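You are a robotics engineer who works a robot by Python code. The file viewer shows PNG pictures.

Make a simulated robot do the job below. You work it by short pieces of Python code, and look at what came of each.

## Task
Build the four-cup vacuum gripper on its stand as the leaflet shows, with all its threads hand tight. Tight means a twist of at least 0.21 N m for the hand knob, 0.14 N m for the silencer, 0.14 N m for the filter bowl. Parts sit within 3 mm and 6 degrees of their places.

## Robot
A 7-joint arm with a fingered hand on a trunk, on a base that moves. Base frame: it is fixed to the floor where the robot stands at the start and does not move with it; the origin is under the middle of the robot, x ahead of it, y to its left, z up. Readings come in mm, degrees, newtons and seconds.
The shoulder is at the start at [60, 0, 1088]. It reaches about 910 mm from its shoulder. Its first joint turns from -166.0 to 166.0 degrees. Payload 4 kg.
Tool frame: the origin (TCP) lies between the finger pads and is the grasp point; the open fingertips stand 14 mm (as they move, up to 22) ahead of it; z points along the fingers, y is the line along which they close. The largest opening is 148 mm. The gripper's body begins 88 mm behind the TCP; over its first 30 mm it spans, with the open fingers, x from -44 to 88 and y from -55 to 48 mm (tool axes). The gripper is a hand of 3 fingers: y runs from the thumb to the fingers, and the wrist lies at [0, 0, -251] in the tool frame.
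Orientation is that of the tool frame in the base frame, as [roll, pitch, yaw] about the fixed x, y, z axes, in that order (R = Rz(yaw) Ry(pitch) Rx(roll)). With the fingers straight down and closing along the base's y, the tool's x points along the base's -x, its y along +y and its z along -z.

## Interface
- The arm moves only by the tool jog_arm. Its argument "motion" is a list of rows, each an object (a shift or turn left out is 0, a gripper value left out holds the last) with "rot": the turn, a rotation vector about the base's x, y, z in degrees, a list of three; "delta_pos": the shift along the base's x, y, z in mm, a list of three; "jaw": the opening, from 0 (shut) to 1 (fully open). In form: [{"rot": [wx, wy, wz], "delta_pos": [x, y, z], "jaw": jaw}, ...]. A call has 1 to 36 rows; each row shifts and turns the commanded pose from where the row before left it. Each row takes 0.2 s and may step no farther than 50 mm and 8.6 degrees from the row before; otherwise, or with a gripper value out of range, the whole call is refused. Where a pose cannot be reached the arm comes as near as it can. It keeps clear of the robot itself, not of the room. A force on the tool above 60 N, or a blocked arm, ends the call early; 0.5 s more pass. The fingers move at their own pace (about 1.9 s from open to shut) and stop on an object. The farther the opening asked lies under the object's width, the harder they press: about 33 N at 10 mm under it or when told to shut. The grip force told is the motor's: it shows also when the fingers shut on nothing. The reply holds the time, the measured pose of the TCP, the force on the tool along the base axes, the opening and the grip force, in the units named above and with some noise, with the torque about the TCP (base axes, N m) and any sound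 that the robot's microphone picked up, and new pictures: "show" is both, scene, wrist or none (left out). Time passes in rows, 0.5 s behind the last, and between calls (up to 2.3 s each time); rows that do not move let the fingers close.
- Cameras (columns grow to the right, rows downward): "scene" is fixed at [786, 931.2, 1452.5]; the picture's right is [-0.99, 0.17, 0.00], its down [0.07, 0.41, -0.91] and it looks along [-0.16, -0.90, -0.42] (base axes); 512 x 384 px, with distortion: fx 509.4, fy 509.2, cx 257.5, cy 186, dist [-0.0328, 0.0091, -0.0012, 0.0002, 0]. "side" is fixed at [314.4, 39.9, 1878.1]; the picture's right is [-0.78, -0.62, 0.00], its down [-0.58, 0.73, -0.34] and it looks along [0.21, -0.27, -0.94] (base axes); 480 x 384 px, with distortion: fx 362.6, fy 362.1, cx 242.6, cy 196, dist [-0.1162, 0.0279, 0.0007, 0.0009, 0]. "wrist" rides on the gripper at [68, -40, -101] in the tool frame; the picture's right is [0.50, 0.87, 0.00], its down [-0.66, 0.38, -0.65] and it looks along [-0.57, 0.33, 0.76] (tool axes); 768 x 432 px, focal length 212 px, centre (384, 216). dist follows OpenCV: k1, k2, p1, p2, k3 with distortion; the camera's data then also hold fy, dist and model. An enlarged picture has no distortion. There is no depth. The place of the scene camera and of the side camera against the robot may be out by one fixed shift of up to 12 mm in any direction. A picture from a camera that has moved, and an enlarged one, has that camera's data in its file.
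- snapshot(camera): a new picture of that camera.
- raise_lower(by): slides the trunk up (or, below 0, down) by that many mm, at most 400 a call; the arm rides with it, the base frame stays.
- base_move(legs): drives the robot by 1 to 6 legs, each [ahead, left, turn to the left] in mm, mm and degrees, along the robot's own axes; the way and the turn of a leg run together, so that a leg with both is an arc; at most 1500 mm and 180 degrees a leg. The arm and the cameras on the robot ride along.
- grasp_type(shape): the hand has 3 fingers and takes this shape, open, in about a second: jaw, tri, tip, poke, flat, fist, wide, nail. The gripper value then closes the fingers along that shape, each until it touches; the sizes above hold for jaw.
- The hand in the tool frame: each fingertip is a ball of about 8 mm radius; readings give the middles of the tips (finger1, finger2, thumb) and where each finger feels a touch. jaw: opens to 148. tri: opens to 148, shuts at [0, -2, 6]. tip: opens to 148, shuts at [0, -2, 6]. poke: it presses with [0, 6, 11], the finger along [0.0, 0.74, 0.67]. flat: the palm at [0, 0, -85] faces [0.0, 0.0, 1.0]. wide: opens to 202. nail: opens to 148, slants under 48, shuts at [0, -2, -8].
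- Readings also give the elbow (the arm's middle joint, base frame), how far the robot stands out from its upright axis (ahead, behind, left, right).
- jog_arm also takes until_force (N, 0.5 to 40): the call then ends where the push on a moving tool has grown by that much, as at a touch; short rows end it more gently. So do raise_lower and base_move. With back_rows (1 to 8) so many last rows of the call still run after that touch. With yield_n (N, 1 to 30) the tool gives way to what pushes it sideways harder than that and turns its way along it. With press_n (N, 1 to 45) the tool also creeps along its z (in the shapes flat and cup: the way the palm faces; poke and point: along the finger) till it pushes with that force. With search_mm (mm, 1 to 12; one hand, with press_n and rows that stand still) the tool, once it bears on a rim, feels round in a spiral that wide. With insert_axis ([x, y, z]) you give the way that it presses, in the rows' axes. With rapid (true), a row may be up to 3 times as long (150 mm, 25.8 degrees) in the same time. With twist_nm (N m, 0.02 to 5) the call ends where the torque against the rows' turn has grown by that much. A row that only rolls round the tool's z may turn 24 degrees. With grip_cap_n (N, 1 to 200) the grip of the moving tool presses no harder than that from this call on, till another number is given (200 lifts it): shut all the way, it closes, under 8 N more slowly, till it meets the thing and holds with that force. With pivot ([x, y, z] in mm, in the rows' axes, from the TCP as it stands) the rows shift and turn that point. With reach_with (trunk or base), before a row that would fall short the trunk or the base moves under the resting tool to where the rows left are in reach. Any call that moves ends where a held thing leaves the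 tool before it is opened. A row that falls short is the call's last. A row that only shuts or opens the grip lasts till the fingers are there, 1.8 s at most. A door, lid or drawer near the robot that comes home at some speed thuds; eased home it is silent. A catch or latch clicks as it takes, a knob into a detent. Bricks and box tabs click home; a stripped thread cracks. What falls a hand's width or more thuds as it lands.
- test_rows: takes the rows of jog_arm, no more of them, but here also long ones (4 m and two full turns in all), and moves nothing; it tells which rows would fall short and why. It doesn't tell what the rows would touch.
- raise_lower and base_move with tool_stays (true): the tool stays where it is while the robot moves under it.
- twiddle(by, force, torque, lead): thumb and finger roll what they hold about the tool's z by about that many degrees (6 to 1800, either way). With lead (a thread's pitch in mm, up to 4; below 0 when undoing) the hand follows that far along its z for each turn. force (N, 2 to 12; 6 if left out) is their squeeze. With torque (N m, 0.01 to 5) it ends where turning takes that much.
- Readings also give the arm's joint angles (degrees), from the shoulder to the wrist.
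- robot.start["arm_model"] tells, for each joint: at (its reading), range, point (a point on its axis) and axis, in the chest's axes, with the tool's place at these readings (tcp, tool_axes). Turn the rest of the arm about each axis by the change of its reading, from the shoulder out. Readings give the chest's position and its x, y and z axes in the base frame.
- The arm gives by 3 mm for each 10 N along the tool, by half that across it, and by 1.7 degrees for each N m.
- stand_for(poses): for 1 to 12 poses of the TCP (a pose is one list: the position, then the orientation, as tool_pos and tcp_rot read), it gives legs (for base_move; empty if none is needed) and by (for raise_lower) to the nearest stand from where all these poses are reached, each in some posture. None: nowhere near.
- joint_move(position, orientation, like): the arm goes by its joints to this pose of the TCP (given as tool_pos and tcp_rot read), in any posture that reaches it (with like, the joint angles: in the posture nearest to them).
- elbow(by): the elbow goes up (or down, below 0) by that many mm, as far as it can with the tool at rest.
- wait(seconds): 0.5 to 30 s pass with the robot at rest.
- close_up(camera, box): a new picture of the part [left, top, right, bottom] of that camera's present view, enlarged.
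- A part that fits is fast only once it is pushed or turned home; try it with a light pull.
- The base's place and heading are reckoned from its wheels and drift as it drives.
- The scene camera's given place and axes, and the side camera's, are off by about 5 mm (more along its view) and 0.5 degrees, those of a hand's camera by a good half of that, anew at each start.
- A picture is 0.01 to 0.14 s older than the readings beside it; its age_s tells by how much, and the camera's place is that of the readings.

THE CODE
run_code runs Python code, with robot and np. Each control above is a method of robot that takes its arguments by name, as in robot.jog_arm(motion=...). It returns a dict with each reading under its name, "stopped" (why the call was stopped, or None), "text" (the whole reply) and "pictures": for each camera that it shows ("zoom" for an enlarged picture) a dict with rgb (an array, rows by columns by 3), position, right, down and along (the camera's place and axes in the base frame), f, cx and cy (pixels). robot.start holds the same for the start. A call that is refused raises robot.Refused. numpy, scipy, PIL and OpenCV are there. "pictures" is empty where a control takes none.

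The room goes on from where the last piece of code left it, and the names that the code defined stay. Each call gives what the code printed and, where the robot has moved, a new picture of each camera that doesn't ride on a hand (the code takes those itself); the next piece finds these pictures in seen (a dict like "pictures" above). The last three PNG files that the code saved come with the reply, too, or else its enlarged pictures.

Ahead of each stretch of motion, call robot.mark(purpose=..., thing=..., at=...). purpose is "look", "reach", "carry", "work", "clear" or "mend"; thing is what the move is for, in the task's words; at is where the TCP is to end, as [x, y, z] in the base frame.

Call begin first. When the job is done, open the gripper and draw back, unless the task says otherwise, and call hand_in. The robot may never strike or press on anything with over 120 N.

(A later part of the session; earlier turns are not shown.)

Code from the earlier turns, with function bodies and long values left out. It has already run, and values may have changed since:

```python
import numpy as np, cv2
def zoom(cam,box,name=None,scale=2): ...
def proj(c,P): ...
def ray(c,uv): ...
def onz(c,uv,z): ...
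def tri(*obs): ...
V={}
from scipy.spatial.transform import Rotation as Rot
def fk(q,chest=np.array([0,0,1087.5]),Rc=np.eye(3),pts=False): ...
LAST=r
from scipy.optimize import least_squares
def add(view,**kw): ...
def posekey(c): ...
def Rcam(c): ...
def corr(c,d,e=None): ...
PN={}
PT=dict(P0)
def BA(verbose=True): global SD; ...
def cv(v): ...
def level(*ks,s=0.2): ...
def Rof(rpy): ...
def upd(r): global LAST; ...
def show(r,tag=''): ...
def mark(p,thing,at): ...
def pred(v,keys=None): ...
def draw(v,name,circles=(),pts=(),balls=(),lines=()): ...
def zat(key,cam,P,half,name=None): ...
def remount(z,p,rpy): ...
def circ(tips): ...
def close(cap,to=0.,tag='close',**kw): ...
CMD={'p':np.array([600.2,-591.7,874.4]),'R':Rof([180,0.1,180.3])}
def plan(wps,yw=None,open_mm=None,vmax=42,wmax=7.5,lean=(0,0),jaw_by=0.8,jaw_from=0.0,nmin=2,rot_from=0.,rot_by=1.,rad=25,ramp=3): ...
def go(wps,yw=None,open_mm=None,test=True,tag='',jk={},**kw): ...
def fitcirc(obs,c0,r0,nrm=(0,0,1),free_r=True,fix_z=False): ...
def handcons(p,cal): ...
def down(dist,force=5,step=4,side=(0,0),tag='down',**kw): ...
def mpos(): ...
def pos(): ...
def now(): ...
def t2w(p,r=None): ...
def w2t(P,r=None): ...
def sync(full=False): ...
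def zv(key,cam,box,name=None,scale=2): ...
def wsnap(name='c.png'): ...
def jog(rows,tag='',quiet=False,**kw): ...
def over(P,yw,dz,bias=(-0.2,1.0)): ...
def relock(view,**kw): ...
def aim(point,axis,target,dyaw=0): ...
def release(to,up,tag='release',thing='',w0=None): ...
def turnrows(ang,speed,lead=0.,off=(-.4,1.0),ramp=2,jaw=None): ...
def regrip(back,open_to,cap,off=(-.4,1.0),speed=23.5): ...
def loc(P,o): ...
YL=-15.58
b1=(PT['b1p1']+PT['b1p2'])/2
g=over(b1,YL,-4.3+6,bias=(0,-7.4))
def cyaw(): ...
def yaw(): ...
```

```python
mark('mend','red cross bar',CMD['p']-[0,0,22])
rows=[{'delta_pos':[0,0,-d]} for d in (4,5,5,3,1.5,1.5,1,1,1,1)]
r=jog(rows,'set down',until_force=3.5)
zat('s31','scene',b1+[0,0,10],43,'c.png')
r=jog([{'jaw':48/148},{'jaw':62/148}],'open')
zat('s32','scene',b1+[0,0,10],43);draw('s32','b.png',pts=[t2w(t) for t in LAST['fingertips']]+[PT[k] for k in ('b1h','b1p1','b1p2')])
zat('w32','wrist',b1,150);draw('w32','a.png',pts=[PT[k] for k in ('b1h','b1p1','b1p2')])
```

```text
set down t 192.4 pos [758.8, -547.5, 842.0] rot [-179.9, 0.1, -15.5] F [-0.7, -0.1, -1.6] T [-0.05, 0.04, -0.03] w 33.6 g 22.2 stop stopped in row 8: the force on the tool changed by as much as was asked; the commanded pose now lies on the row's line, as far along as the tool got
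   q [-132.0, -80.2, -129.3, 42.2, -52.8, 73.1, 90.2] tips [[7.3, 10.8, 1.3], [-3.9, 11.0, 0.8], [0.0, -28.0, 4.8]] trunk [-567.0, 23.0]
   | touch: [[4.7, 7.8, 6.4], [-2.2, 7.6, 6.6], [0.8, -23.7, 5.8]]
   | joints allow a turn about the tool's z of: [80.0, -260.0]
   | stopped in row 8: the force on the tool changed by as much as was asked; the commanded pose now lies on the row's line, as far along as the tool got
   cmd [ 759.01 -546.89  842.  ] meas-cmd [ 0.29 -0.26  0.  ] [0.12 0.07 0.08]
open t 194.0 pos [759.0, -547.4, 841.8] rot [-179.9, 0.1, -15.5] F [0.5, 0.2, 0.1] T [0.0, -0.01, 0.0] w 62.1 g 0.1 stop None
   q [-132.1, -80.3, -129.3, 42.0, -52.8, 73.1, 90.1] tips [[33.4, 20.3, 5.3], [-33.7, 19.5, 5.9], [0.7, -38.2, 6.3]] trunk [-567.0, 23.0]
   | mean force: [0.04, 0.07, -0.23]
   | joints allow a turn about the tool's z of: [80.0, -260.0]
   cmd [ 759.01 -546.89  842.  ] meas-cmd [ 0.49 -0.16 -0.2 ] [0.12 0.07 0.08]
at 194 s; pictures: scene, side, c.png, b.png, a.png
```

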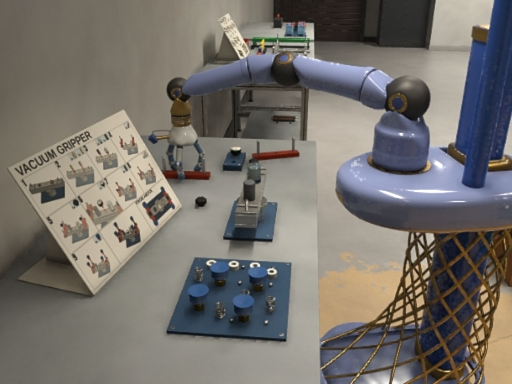

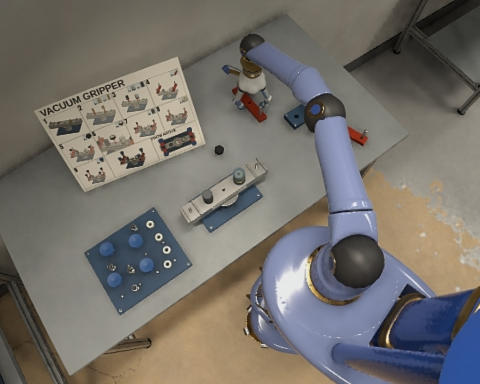

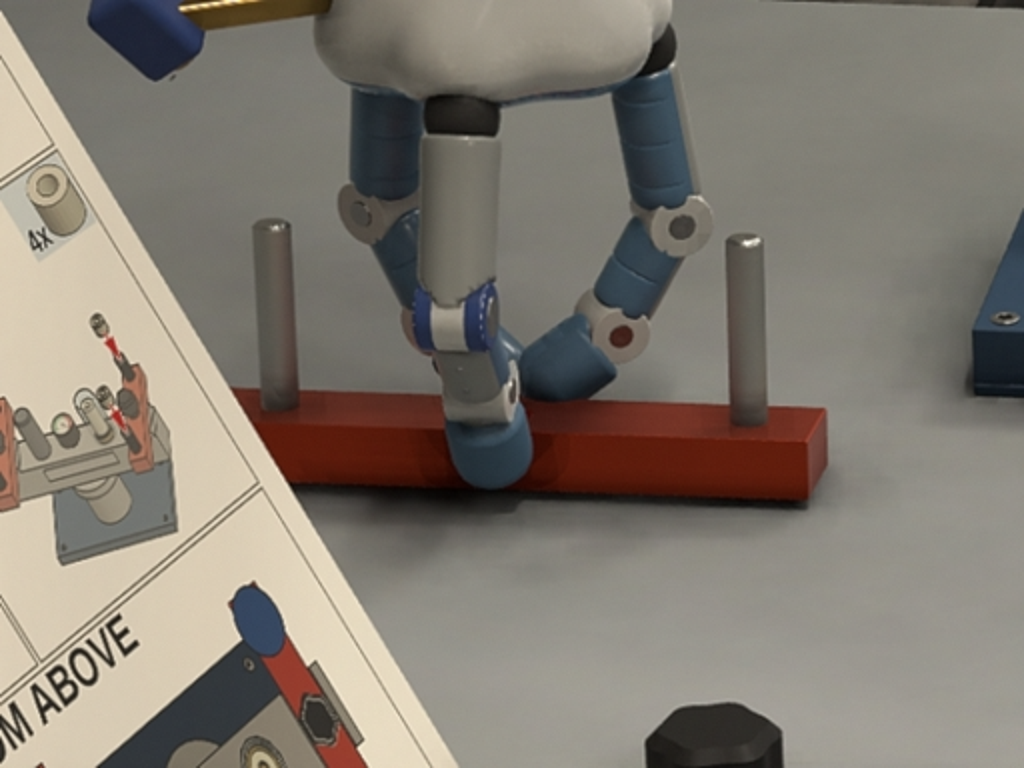

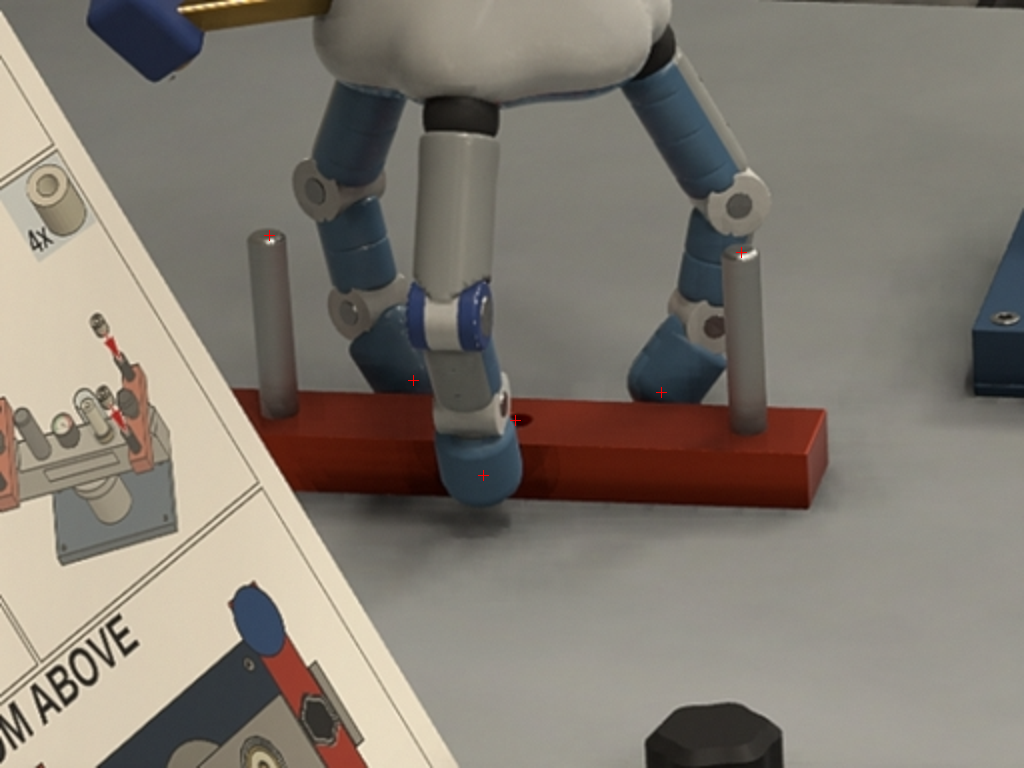

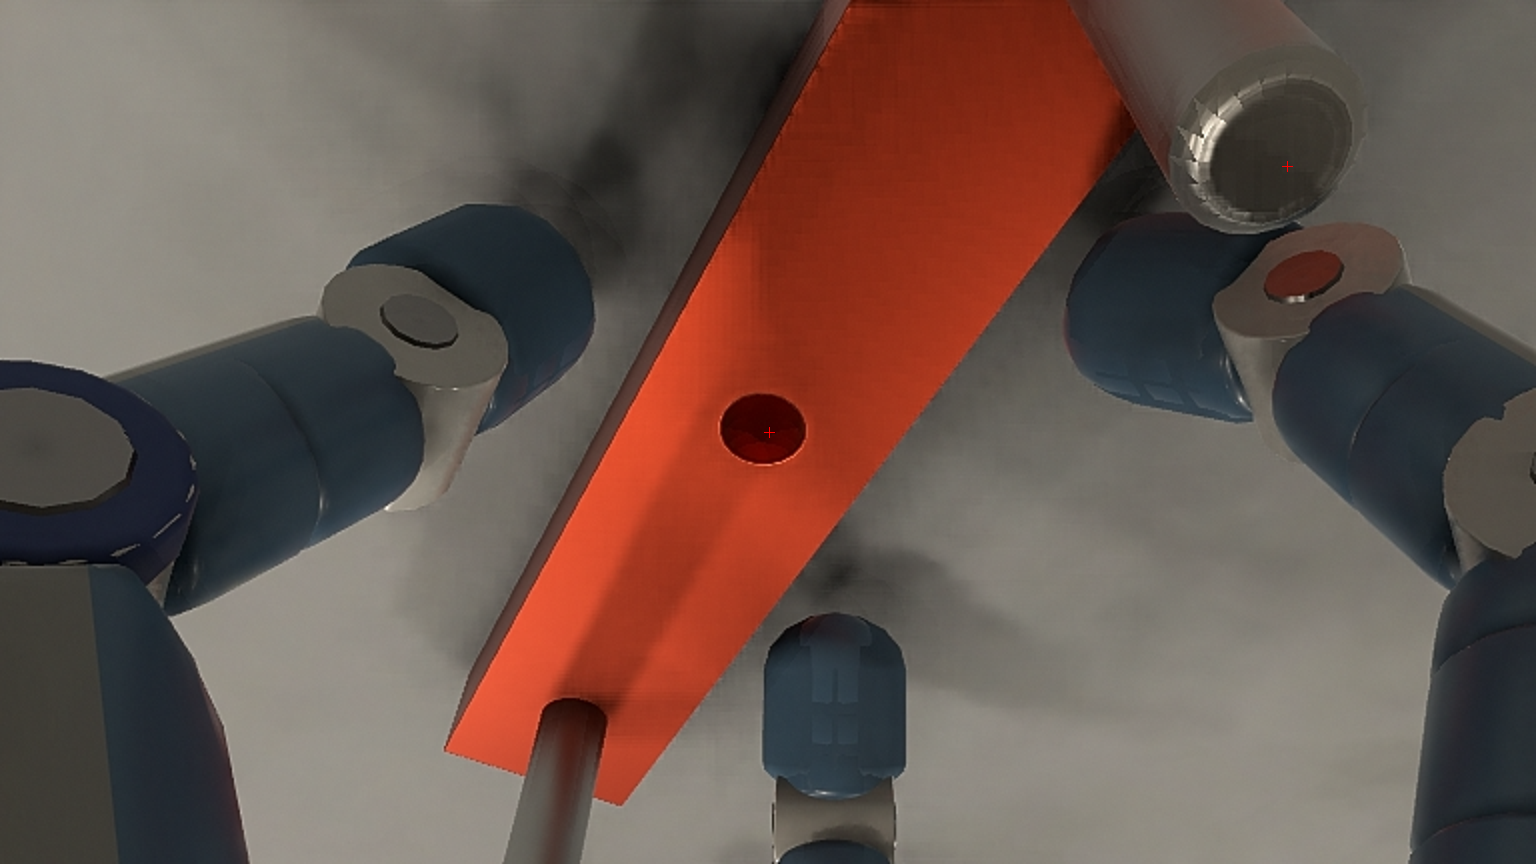

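```python
Pb=onz(cv('w32'),(763,429),838.41);print(Pb,w2t(Pb))
g=CMD['p']+(over(Pb,YL,0,bias=(0,-6.8))-pos());g[2]=838.6
mark('mend','red cross bar',g)
r=go([g],None,52,vmax=2.5,test=False)
r=jog([{'jaw':32/148},{'jaw':32/148},{'jaw':32/148},{'jaw':32/148}],'close',grip_cap_n=20)
zat('s33','scene',b1+[0,0,10],43);draw('s33','b.png',pts=[t2w(t) for t in LAST['fingertips']]+[PT[k] for k in ('b1h','b1p1','b1p2')])
zat('w33','wrist',b1,150);draw('w33','a.png',pts=[PT[k] for k in ('b1h','b1p1','b1p2')])
```

```text
[ 760.66 -537.89  838.41] [-0.96 -9.11  3.55]
 t 194.9 pos [759.0, -545.3, 837.3] rot [-179.9, 0.1, -15.5] F [0.0, -0.3, 0.6] T [0.0, 0.0, 0.0] w 50.5 g 0.0 stop None
   q [-131.9, -80.2, -129.4, 43.3, -53.0, 72.5, 90.9] tips [[24.5, 13.9, 4.4], [-24.7, 14.7, 3.9], [-0.5, -30.7, 3.7]] trunk [-567.0, 23.0]
   | joints allow a turn about the tool's z of: [80.0, -260.0]
   cmd [ 758.69 -544.4   838.6 ] meas-cmd [ 0.81 -0.55 -1.3 ] [0.12 0.07 0.08]
close t 196.7 pos [759.1, -545.0, 837.8] rot [180.0, 0.0, -15.5] F [0.4, -0.3, 3.1] T [-0.03, 0.0, 0.02] w 38.2 g 20.2 stop None
   q [-131.9, -80.1, -129.4, 43.3, -53.0, 72.5, 91.0] tips [[5.6, 10.7, 0.2], [-6.3, 11.3, 0.3], [0.5, -28.4, 4.6]] trunk [-567.0, 23.0]
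   | mean force: [0.18, -0.12, 0.72]
   | touch: [[4.7, 5.2, 5.0], [-6.5, 5.9, 4.1], [0.2, -24.7, 4.7]]
   | joints allow a turn about the tool's z of: [80.0, -260.0]
   cmd [ 758.69 -544.4   838.6 ] meas-cmd [ 0.91 -0.25 -0.8 ] [-0.   -0.    0.08]
at 197 s; pictures: scene, side, b.png, a.png
```

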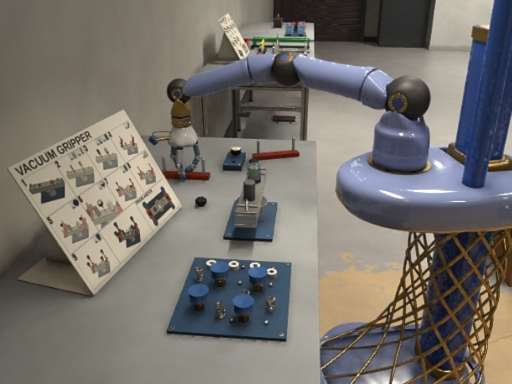

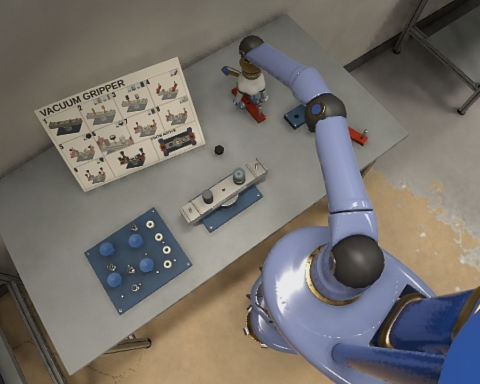

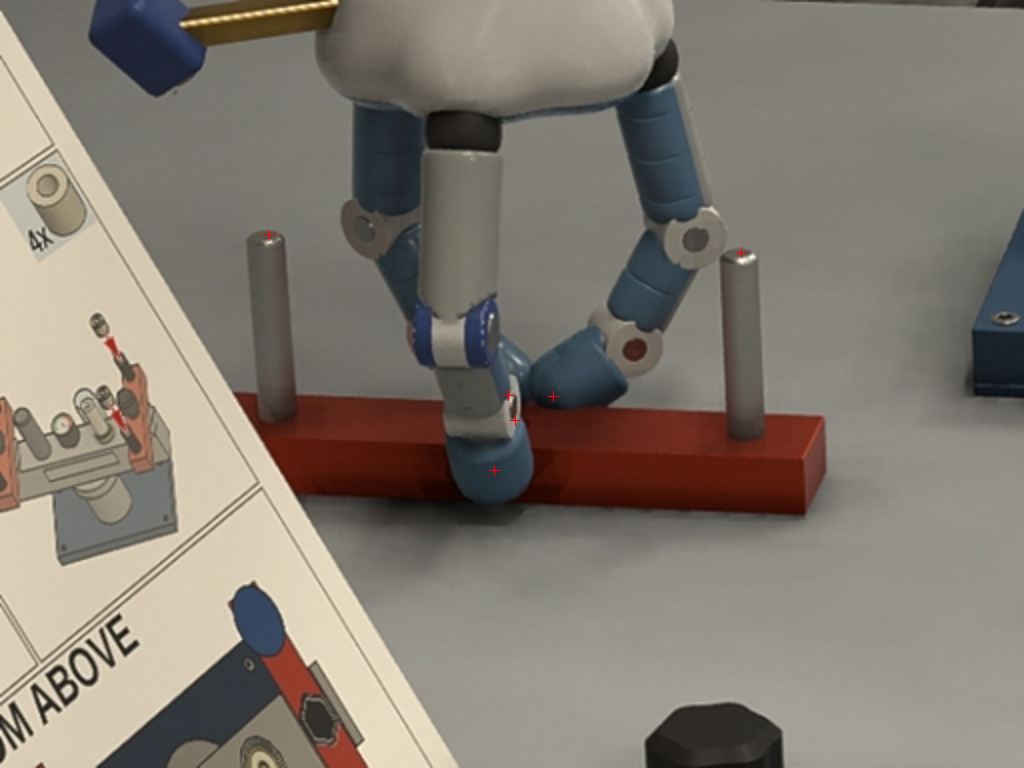

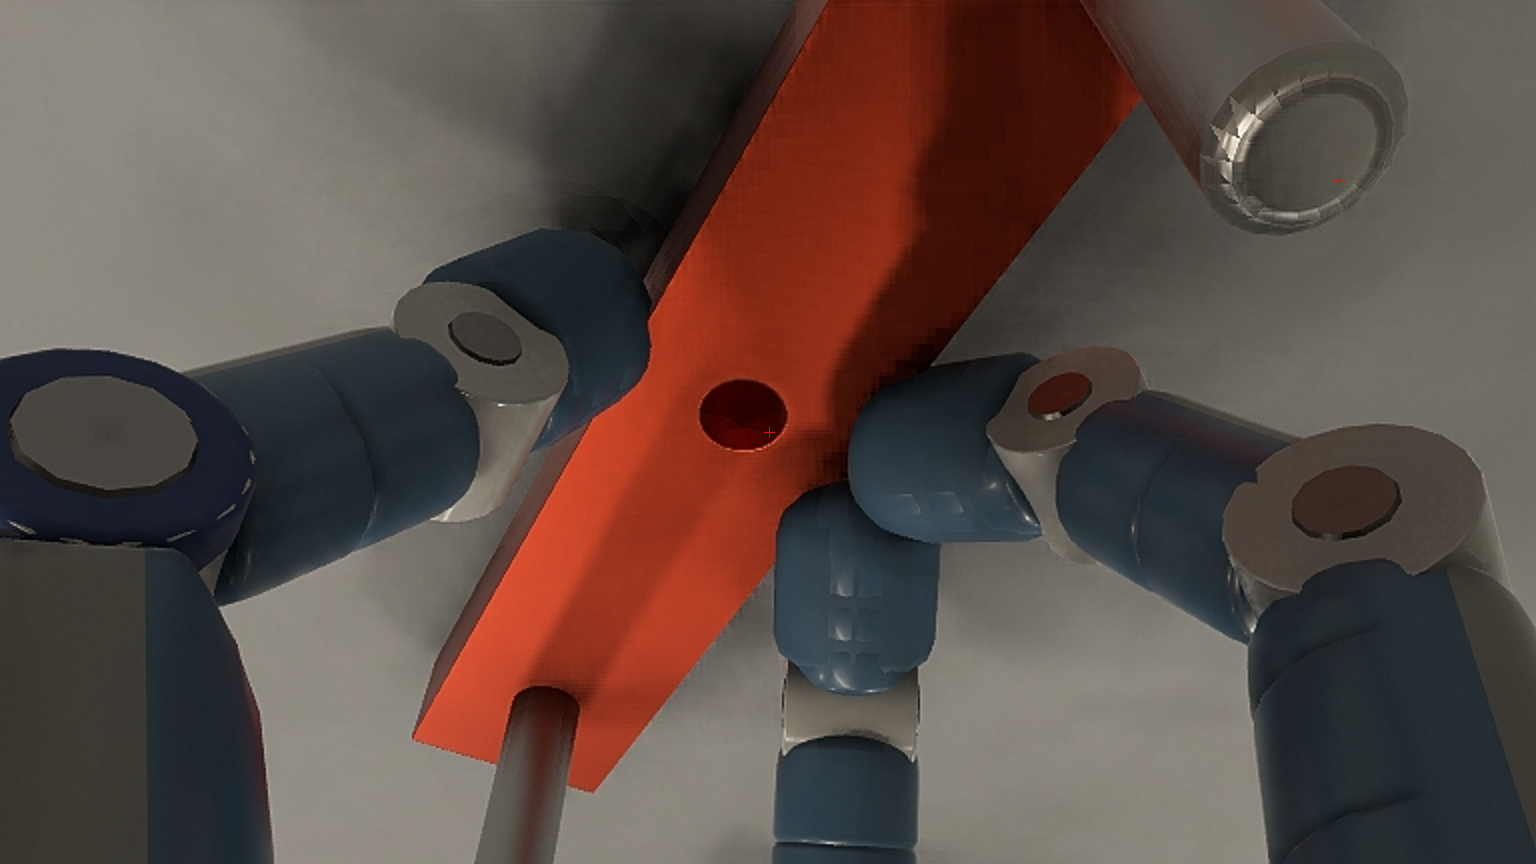

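```python
mark('carry','red cross bar',CMD['p']+[0,0,22])
r=jog([{'delta_pos':[0,0,3]},{'delta_pos':[0,0,6]},{'delta_pos':[0,0,8]},{'delta_pos':[0,0,5]}],'lift')
zat('s34','scene',b1+[0,0,40],43,'b.png')
zat('w34','wrist',b1+[0,0,30],200,'a.png')
zat('d34','side',b1+[0,0,40],40,'c.png')
```

```text
lift t 198.0 pos [756.7, -543.4, 859.3] rot [-179.9, 0.1, -15.5] F [0.2, -0.3, -2.2] T [-0.02, 0.0, 0.01] w 36.3 g 16.4 stop None
   q [-131.3, -78.1, -128.7, 44.2, -52.6, 73.9, 91.1] tips [[5.0, 12.3, 0.2], [-6.3, 11.3, 0.3], [0.5, -28.4, 4.6]] trunk [-567.0, 23.0]
   | touch: [[3.5, 7.0, 6.0], [-3.8, 7.2, 5.7], [-0.7, -24.7, 6.2]]
   | joints allow a turn about the tool's z of: [80.0, -260.0]
   cmd [ 758.69 -544.4   860.6 ] meas-cmd [-1.49  1.35 -1.3 ] [0.12 0.07 0.08]
at 198 s; pictures: scene, side, b.png, a.png, c.png
```

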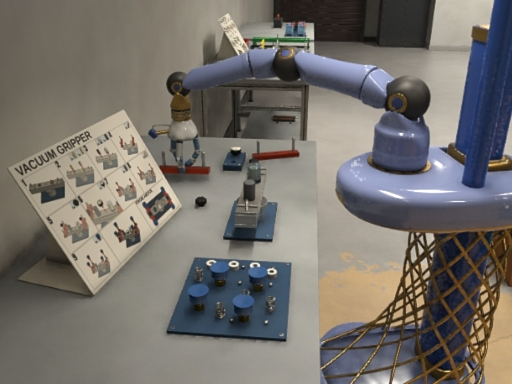

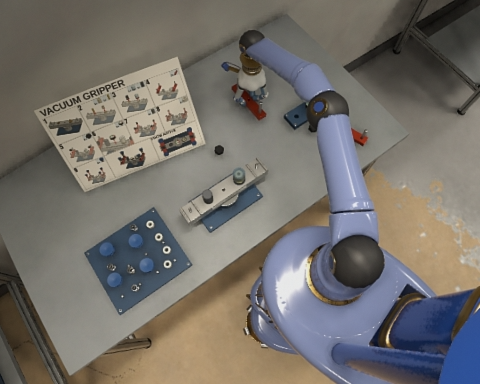

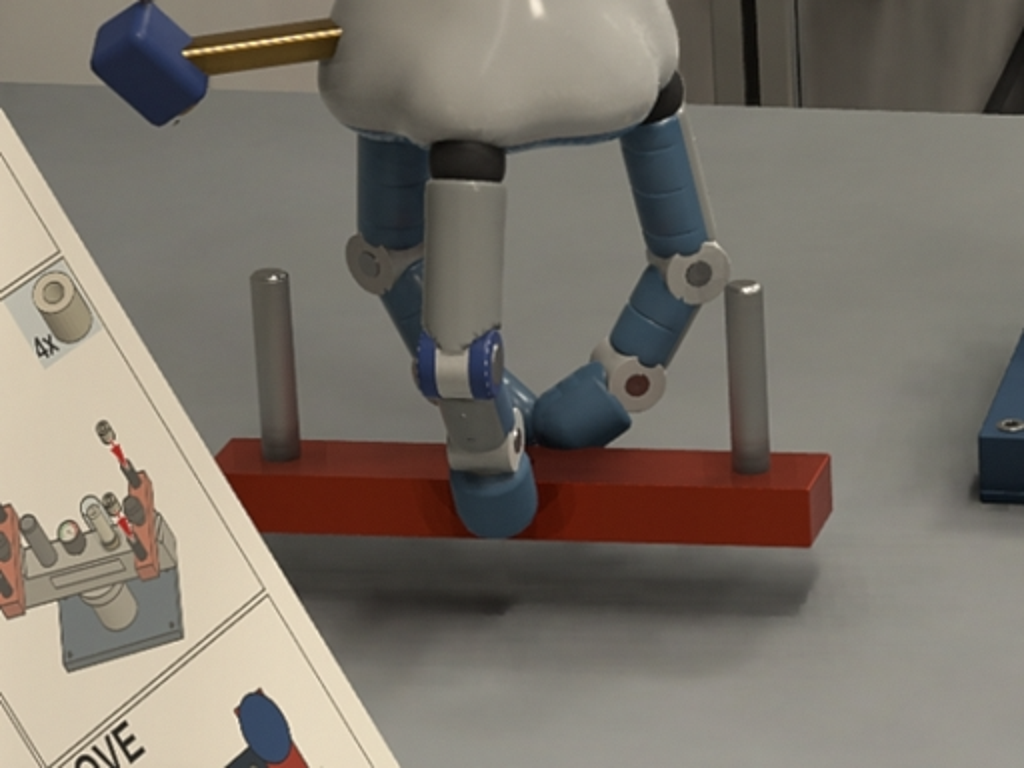

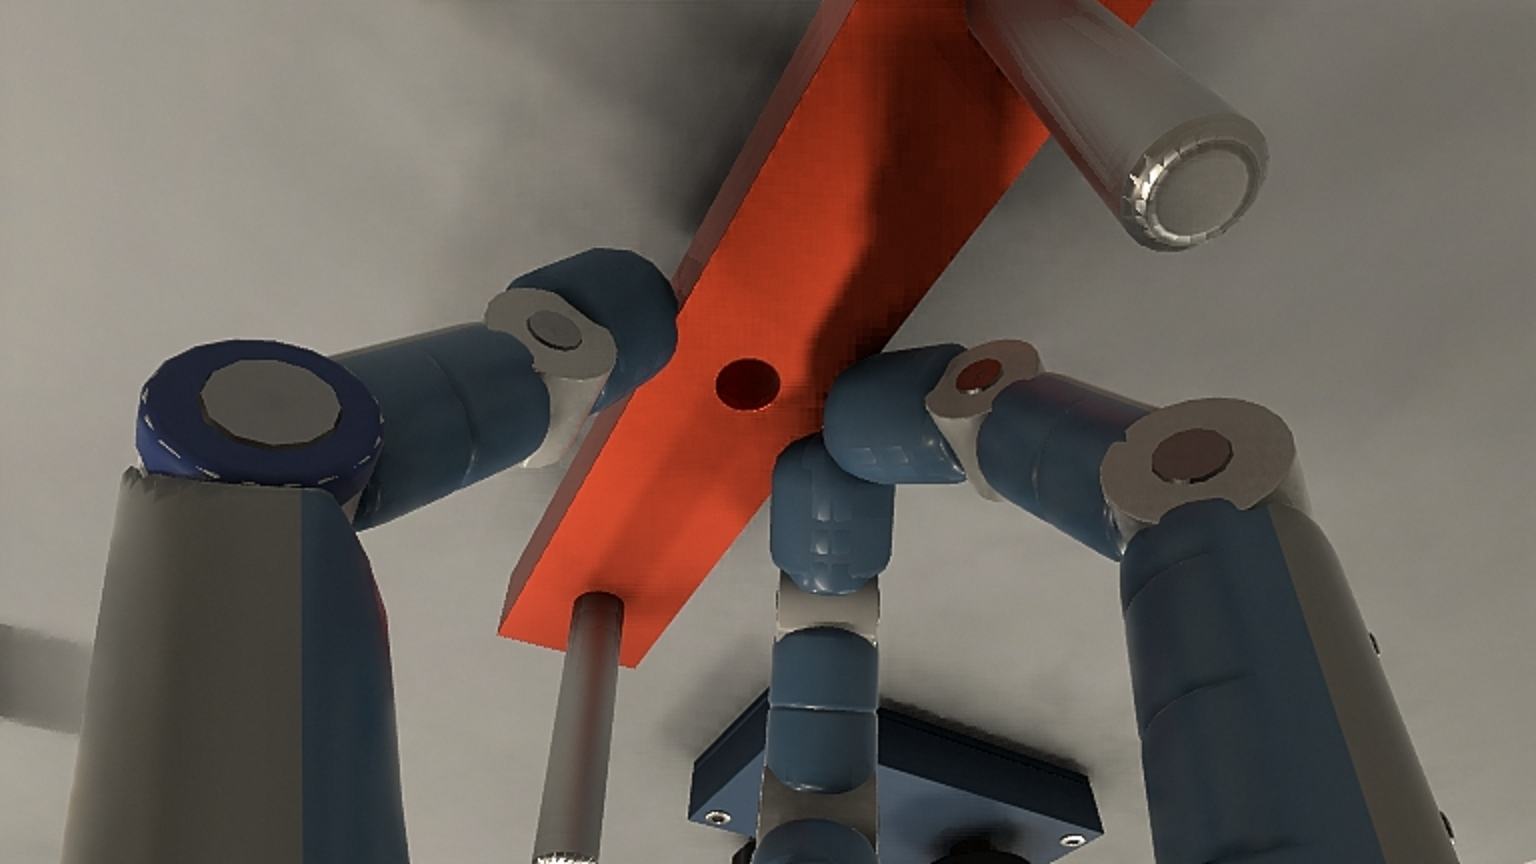

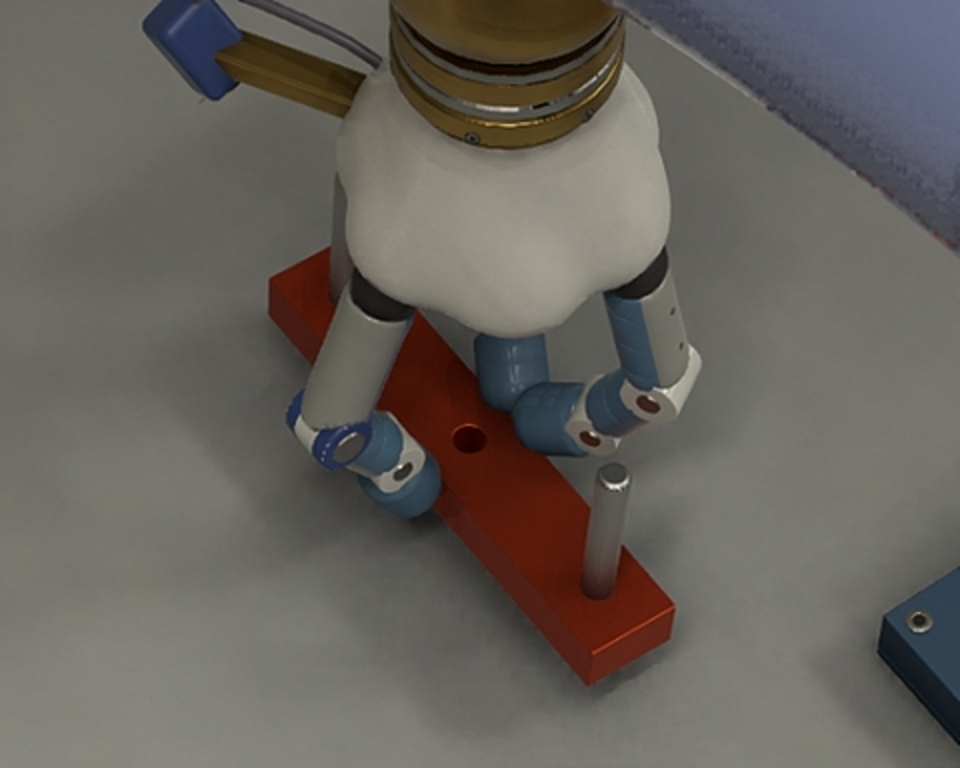

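```python
BM={'h':(0,0,0),'p+':(61.8,0,49.45),'p-':(-61.8,0,49.45)}
for sx,a in ((1,'+'),(-1,'-')):
    for sy,b_ in ((1,'L'),(-1,'R')):
        BM[a+b_+'t']=(79.4*sx,14.75*sy,0);BM[a+b_+'b']=(79.4*sx,14.75*sy,-15.5)
def fitbar(obs,p0,yaw0):
    def f(x):
        R=Rot.from_euler('xyz',x[3:],degrees=True);r=[]
        for v,d in obs.items():
            c=cv(v)
            for k,uv in d.items():
                P=x[:3]+R.apply(BM[k]);r+=list((proj(c,P)-uv)*np.linalg.norm(P-c['position'])/c['f'])
        return np.array(r)
    s=least_squares(f,np.r_[p0,0,0,yaw0],loss='soft_l1',f_scale=.5)
    print('bar',s.x,'rms',np.sqrt(np.mean(s.fun**2)),'max',np.abs(s.fun).max());return s.x[:3],Rot.from_euler('xyz',s.x[3:],degrees=True)
relock('w34',blk_s1=(718,818))
o34={'w34':{'h':(748,385),'p+':(1202,191),'-Lt':(497,633),'-Rt':(636,667)},
's34':{'p+':(269,274),'p-':(744,287),'-Lt':(809,488),'-Lb':(811,546),'-Rt':(831,454),'+Rt':(232,439)},
'd34':{'h':(469,438),'p-':(614,476),'-Lt':(592,654),'-Rt':(675,608),'-Lb':(589,684),'+Lt':(269,280)}}
Pb,Rb=fitbar(o34,b1+[0,0,22],YL);print(w2t(Pb))
fitbar({'w34':o34['w34']},b1+[0,0,22],YL);fitbar({k:o34[k] for k in('s34','d34')},b1+[0,0,22],YL);
```

```text
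relock shift [  8.37 -13.32 -12.41] res [ 1.12 -0.86]
bar [ 763.57 -539.74  852.02    6.7    -1.59  -14.71] rms 5.766338424572524 max 12.633950074423808
[ 4.01 -5.51  8.19]
bar [ 772.25 -549.22  847.06    3.81   -1.01  -14.65] rms 0.11381708751909127 max 0.2036733955690107
bar [ 760.59 -534.75  857.87    4.31    0.8   -15.52] rms 0.3021666105341598 max 0.7058918056428418
at 198 s; pictures: none, as the robot has not moved
```

```python
PN.pop(posekey(V['w34']));pred('w34',['blk_s1','blk_s2','blk_s3'])
relock('w34',blk_s2=(718,818),blk_s3=(1073,841))
Pb,Rb=fitbar(o34,b1+[0,0,22],YL);print(w2t(Pb))
fitbar({'w34':o34['w34']},b1+[0,0,22],YL);
```

```text
w34 blk_s1 [790. 752.]
w34 blk_s2 [720. 814.]
relock shift [-36.17  -6.44 -15.84] res [ 7.97 -6.66 -7.63  7.11]
bar [ 759.81 -534.67  857.98    4.67    0.65  -15.32] rms 16.501973319737015 max 76.75824175228877
[-0.98 -9.39  2.25]
bar [ 724.63 -540.75  845.68    1.93   -0.15  -18.03] rms 0.11381708676295596 max 0.20367334360425918
at 198 s; pictures: none, as the robot has not moved
```

```python
PN.pop(posekey(V['w34']))
sh=relock('w34',blk_s2=(718,818))
Pb,Rb=fitbar(o34,b1+[0,0,22],YL);print(w2t(Pb))
fitbar({'w34':o34['w34']},b1+[0,0,22],YL);print(pos(),CMD['p'])
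```

```text
relock shift [ 0.44 -0.27 -0.84] res [ 0.03 -0.06]
bar [ 760.87 -535.23  857.42    4.48    0.77  -15.6 ] rms 0.3998860954372508 max 0.8987197038150272
[ 0.19 -9.14  2.81]
bar [ 762.84 -534.91  859.53    3.81   -0.23  -15.36] rms 0.113817084587168 max 0.20367330825484084
[ 758.24 -543.99  860.21] [ 758.69 -544.4   860.6 ]
at 198 s; pictures: none, as the robot has not moved
```

```python
def aimR(P,Rp,target,Rt):
    dR=Rt*Rp.inv();Rn=dR*CMD['R'];y=Rn.as_euler('xyz',degrees=True)[2];y=(y+50)%360-50
    ln=np.degrees((Rn*Rof([180,0,y]).inv()).as_rotvec())[:2]
    v=np.array(P)-pos()
    return CMD['p']+(np.array(target)-dR.apply(v)-pos()),y,tuple(ln)
Rb=Rot.from_euler('xyz',[4.3,.5,-15.55],degrees=True);Rt=Rot.from_euler('z',-15.56,degrees=True)
SL=PT['studL'].copy();SR=PT['studR'].copy()
tp,y,ln=aimR(Pb,Rb,SL+[0,0,15.5+12],Rt);print(tp,y,ln)
mark('carry','red cross bar',tp)
c0=CMD['p'].copy()
rows=plan([c0+[0,0,60],[700,-400,990],[645,-230,1002],tp+[0,-8,28],tp],y,lean=ln,vmax=24,ramp=4,rad=40)
rows[0]['jaw']=0.
print(len(rows),robot.test_rows(motion=rows[:36])['text'])
r=jog(rows,'carry',grip_cap_n=20)
zat('s35','scene',SL+[0,0,25],50,'b.png')
zat('w35','wrist',SL+[0,0,28],215,'a.png')
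zat('d35','side',SL+[0,0,25],45,'c.png')
```

```text
[ 628.96 -117.28  972.39] -15.552426380818247 (np.float64(-4.276659849843227), np.float64(0.6706050651888632))
26 every row is in reach
fingertips at the last pose, as now bent (base frame): [[630.0, -129.0, 973.0], [618.0, -126.0, 973.0], [636.0, -89.0, 965.0]]
carry t 203.7 pos [629.0, -116.7, 969.1] rot [176.2, -0.3, -15.4] F [0.8, 0.5, -2.9] T [-0.04, 0.04, 0.02] w 36.4 g 20.0 stop None
   q [-148.2, -40.0, -118.7, 110.6, -45.1, 59.5, 156.6] tips [[5.0, 9.8, -0.3], [-6.9, 9.9, 0.3], [-0.2, -30.5, 4.4]] trunk [-567.0, 23.0]
   | touch: [[3.1, 6.1, 5.6], [-4.7, 6.2, 5.8], [0.0, -25.4, 6.0]]
   | joints allow a turn about the tool's z of: [30.0, -350.0]
   cmd [ 628.96 -117.28  972.39] meas-cmd [ 0.54  0.93 -3.29] [0.54 0.06 0.14]
at 204 s; pictures: scene, side, b.png, a.png, c.png
```

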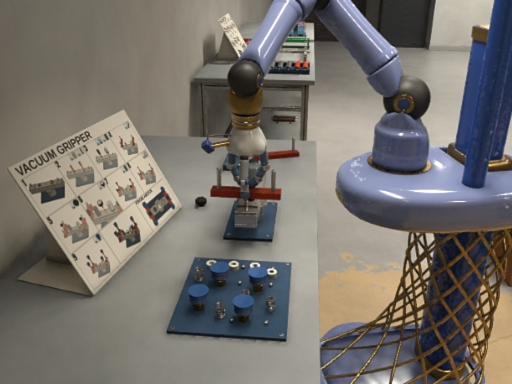

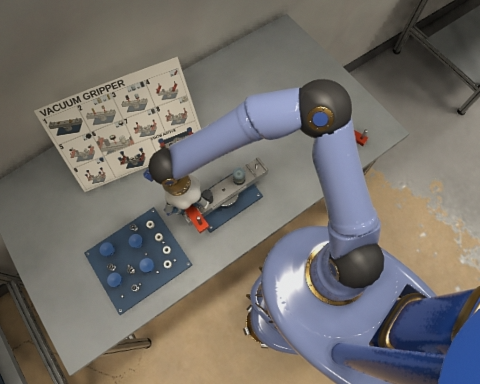

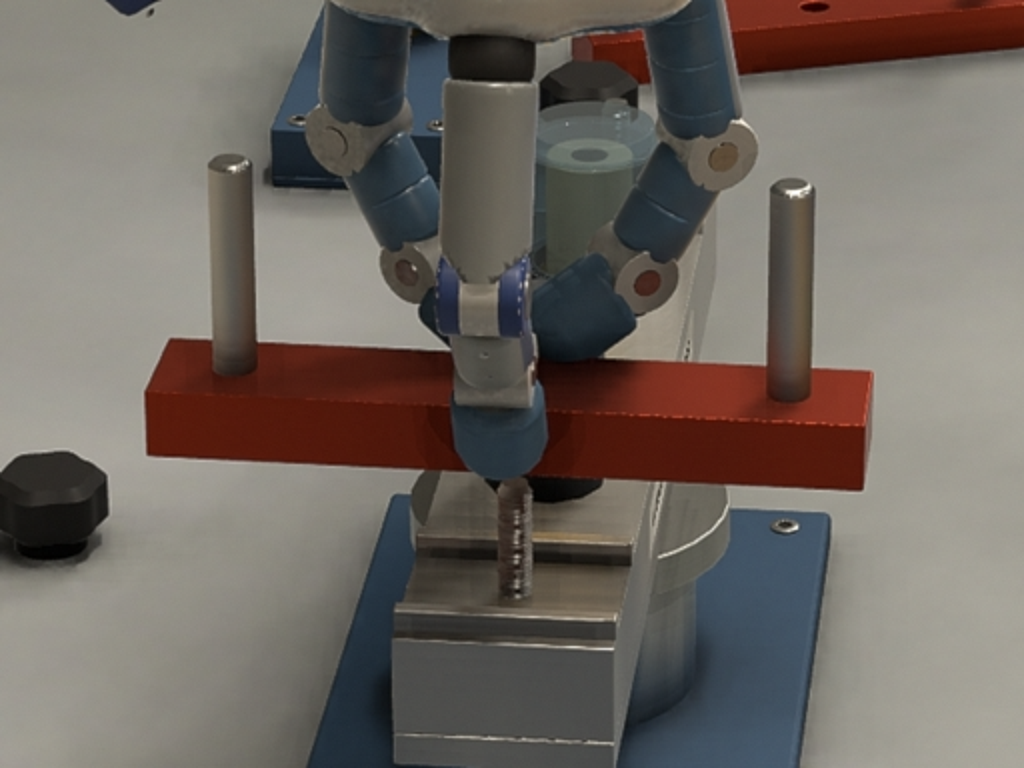

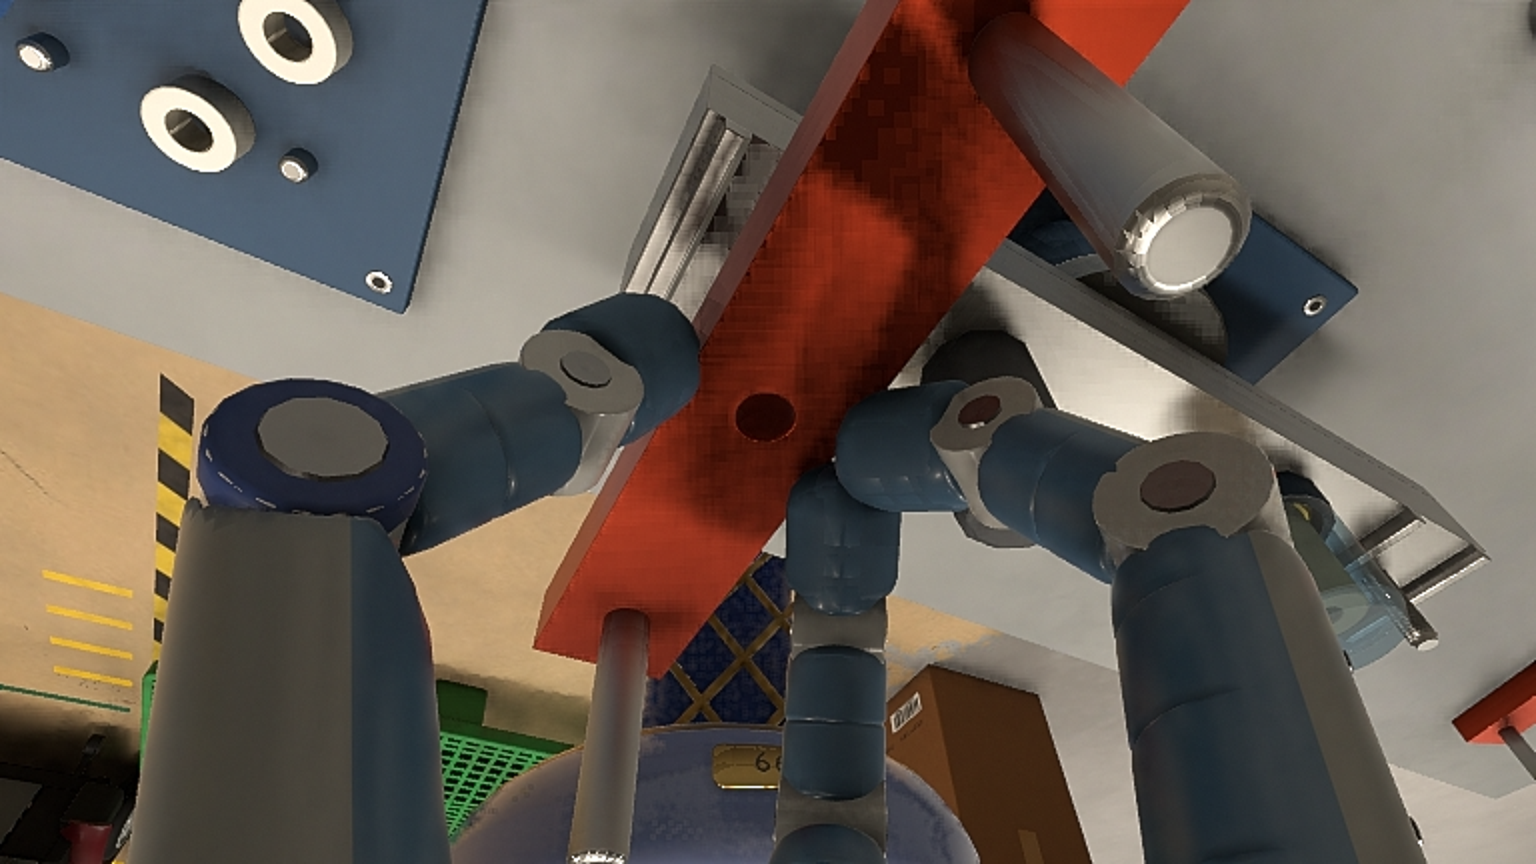

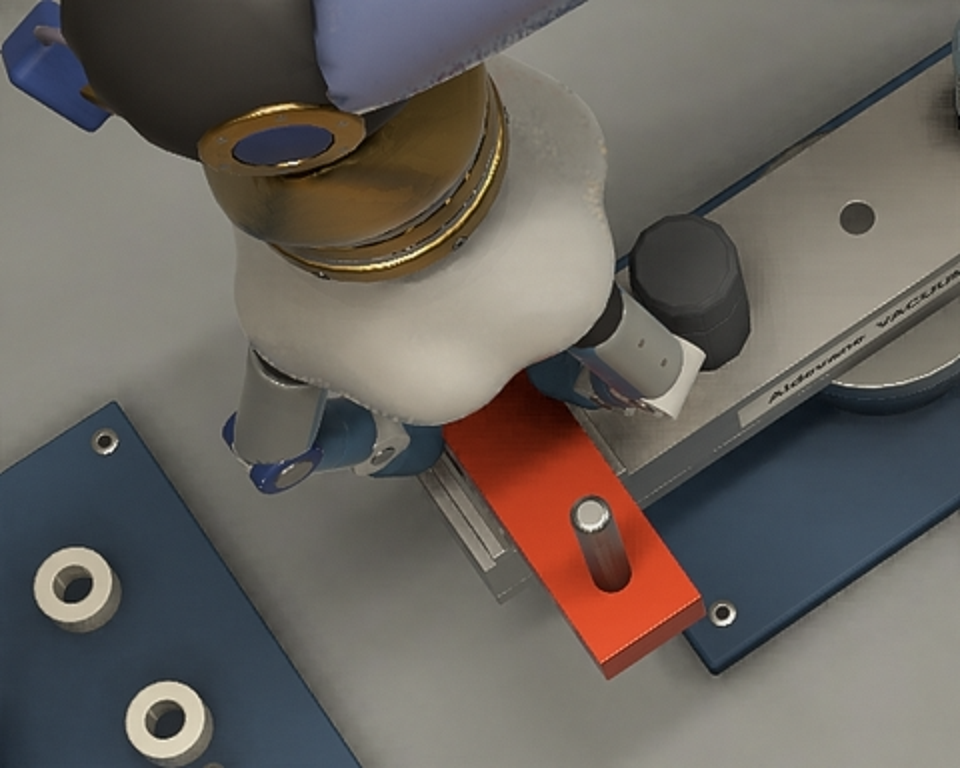

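```python
pred('w35',['sp3','sp4','tr_s2','studR']);pred('s35',['studL','st_scr1']);pred('d35',['st_scr2','ghole','tr_s1','sp1'])
sh=relock('w35',sp4=(188,129),sp3=(289,35),tr_s2=(378,282),studR=(1428,644))
o35={'w35':{'h':(765,417),'p+':(1188,247),'-Lt':(532,648),'-Rt':(660,677)},
's35':{'p+':(230,161),'p-':(792,185),'-Lt':(866,421),'-Lb':(864,490),'-Rt':(873,372),'+Rt':(169,339),'+Lt':(146,391),'+Lb':(148,456)},
'd35':{'p-':(592,514),'-Lt':(599,660),'-Rt':(701,596),'-Lb':(608,681),'-Rb':(705,617)}}
Pb,Rb=fitbar(o35,SL+[0,0,25],YL);print(w2t(Pb));print('hole bottom',Pb+Rb.apply([0,0,-15.5]),SL)
fitbar({'w35':o35['w35']},SL+[0,0,25],YL);fitbar({k:o35[k] for k in('s35','d35')},SL+[0,0,25],YL);
```

```text
w35 sp3 [287.  38.]
w35 sp4 [189. 131.]
w35 tr_s2 [378. 282.]
w35 studR [1426.  646.]
s35 studL [513. 485.]
s35 st_scr1 [784. 525.]
d35 st_scr2 [723. 612.]
d35 ghole [856. 217.]
d35 tr_s1 [105. 441.]
d35 sp1 [ 74. 584.]
relock shift [-0.86  0.59  0.07] res [ 0.25  0.19 -0.47  0.04  0.22 -0.36 -0.03  0.13]
bar [ 631.58 -107.09  967.17    1.41   -0.24  -15.62] rms 0.37774544675263777 max 1.0450064950691733
[ -0.27 -10.32   1.25]
hole bottom [ 631.75 -106.74  951.67] [ 631.1  -108.36  941.03]
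bar [ 631.52 -107.15  966.62    1.53   -0.39  -15.68] rms 0.07885682352645963 max 0.14316821090734583
bar [ 631.48 -106.99  967.42    1.4    -0.08  -15.67] rms 0.34482678909328834 max 1.1000305152264302
at 204 s; pictures: none, as the robot has not moved
```

```python
CMD['p'][2]=970.3
tp,y,ln=aimR(Pb,Rb,SL+[-.15,0,15.5+3],Rt);print(tp,y,ln)
hz=SL[2]+3-tp[2]
mark('carry','red cross bar',tp-[0,0,30])
rows=plan([tp],y,lean=ln,vmax=4)+[{'delta_pos':[0,0,-3]}]*8+[{'delta_pos':[0,0,-1.2]}]*9
r=jog(rows,'lower',until_force=4)
print('bar bottom z',pos()[2]+hz)
zat('s36','scene',SL+[0,0,5],50,'b.png')
zat('w36','wrist',SL+[0,0,0],215,'a.png')
```

```text
[ 628.37 -118.49  962.91] -15.466932554652708 (np.float64(-5.575448631134348), np.float64(1.2768525350492292))
lower t 207.6 pos [628.7, -117.1, 933.9] rot [174.7, -0.5, -15.5] F [0.6, 3.1, -1.8] T [0.08, -0.02, 0.05] w 36.4 g 20.4 stop stopped in row 17: the force on the tool changed by as much as was asked; the commanded pose now lies on the row's line, as far along as the tool got
   q [-151.9, -43.4, -123.1, 111.4, -49.6, 56.9, 160.1] tips [[5.0, 9.8, -0.3], [-6.9, 9.9, 0.3], [-0.6, -29.2, 5.5]] trunk [-567.0, 23.0]
   | touch: [[2.7, 6.9, 6.4], [-4.1, 6.6, 5.6], [-1.1, -24.1, 6.0]]
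   | joints allow a turn about the tool's z of: [20.0, -350.0]
   | stopped in row 17: the force on the tool changed by as much as was asked; the commanded pose now lies on the row's line, as far along as the tool got
   cmd [ 628.37 -118.49  933.9 ] meas-cmd [0.83 1.74 0.  ] [ 0.33 -0.35 -0.04]
bar bottom z 915.0194850376163
at 208 s; pictures: scene, side, b.png, a.png
```

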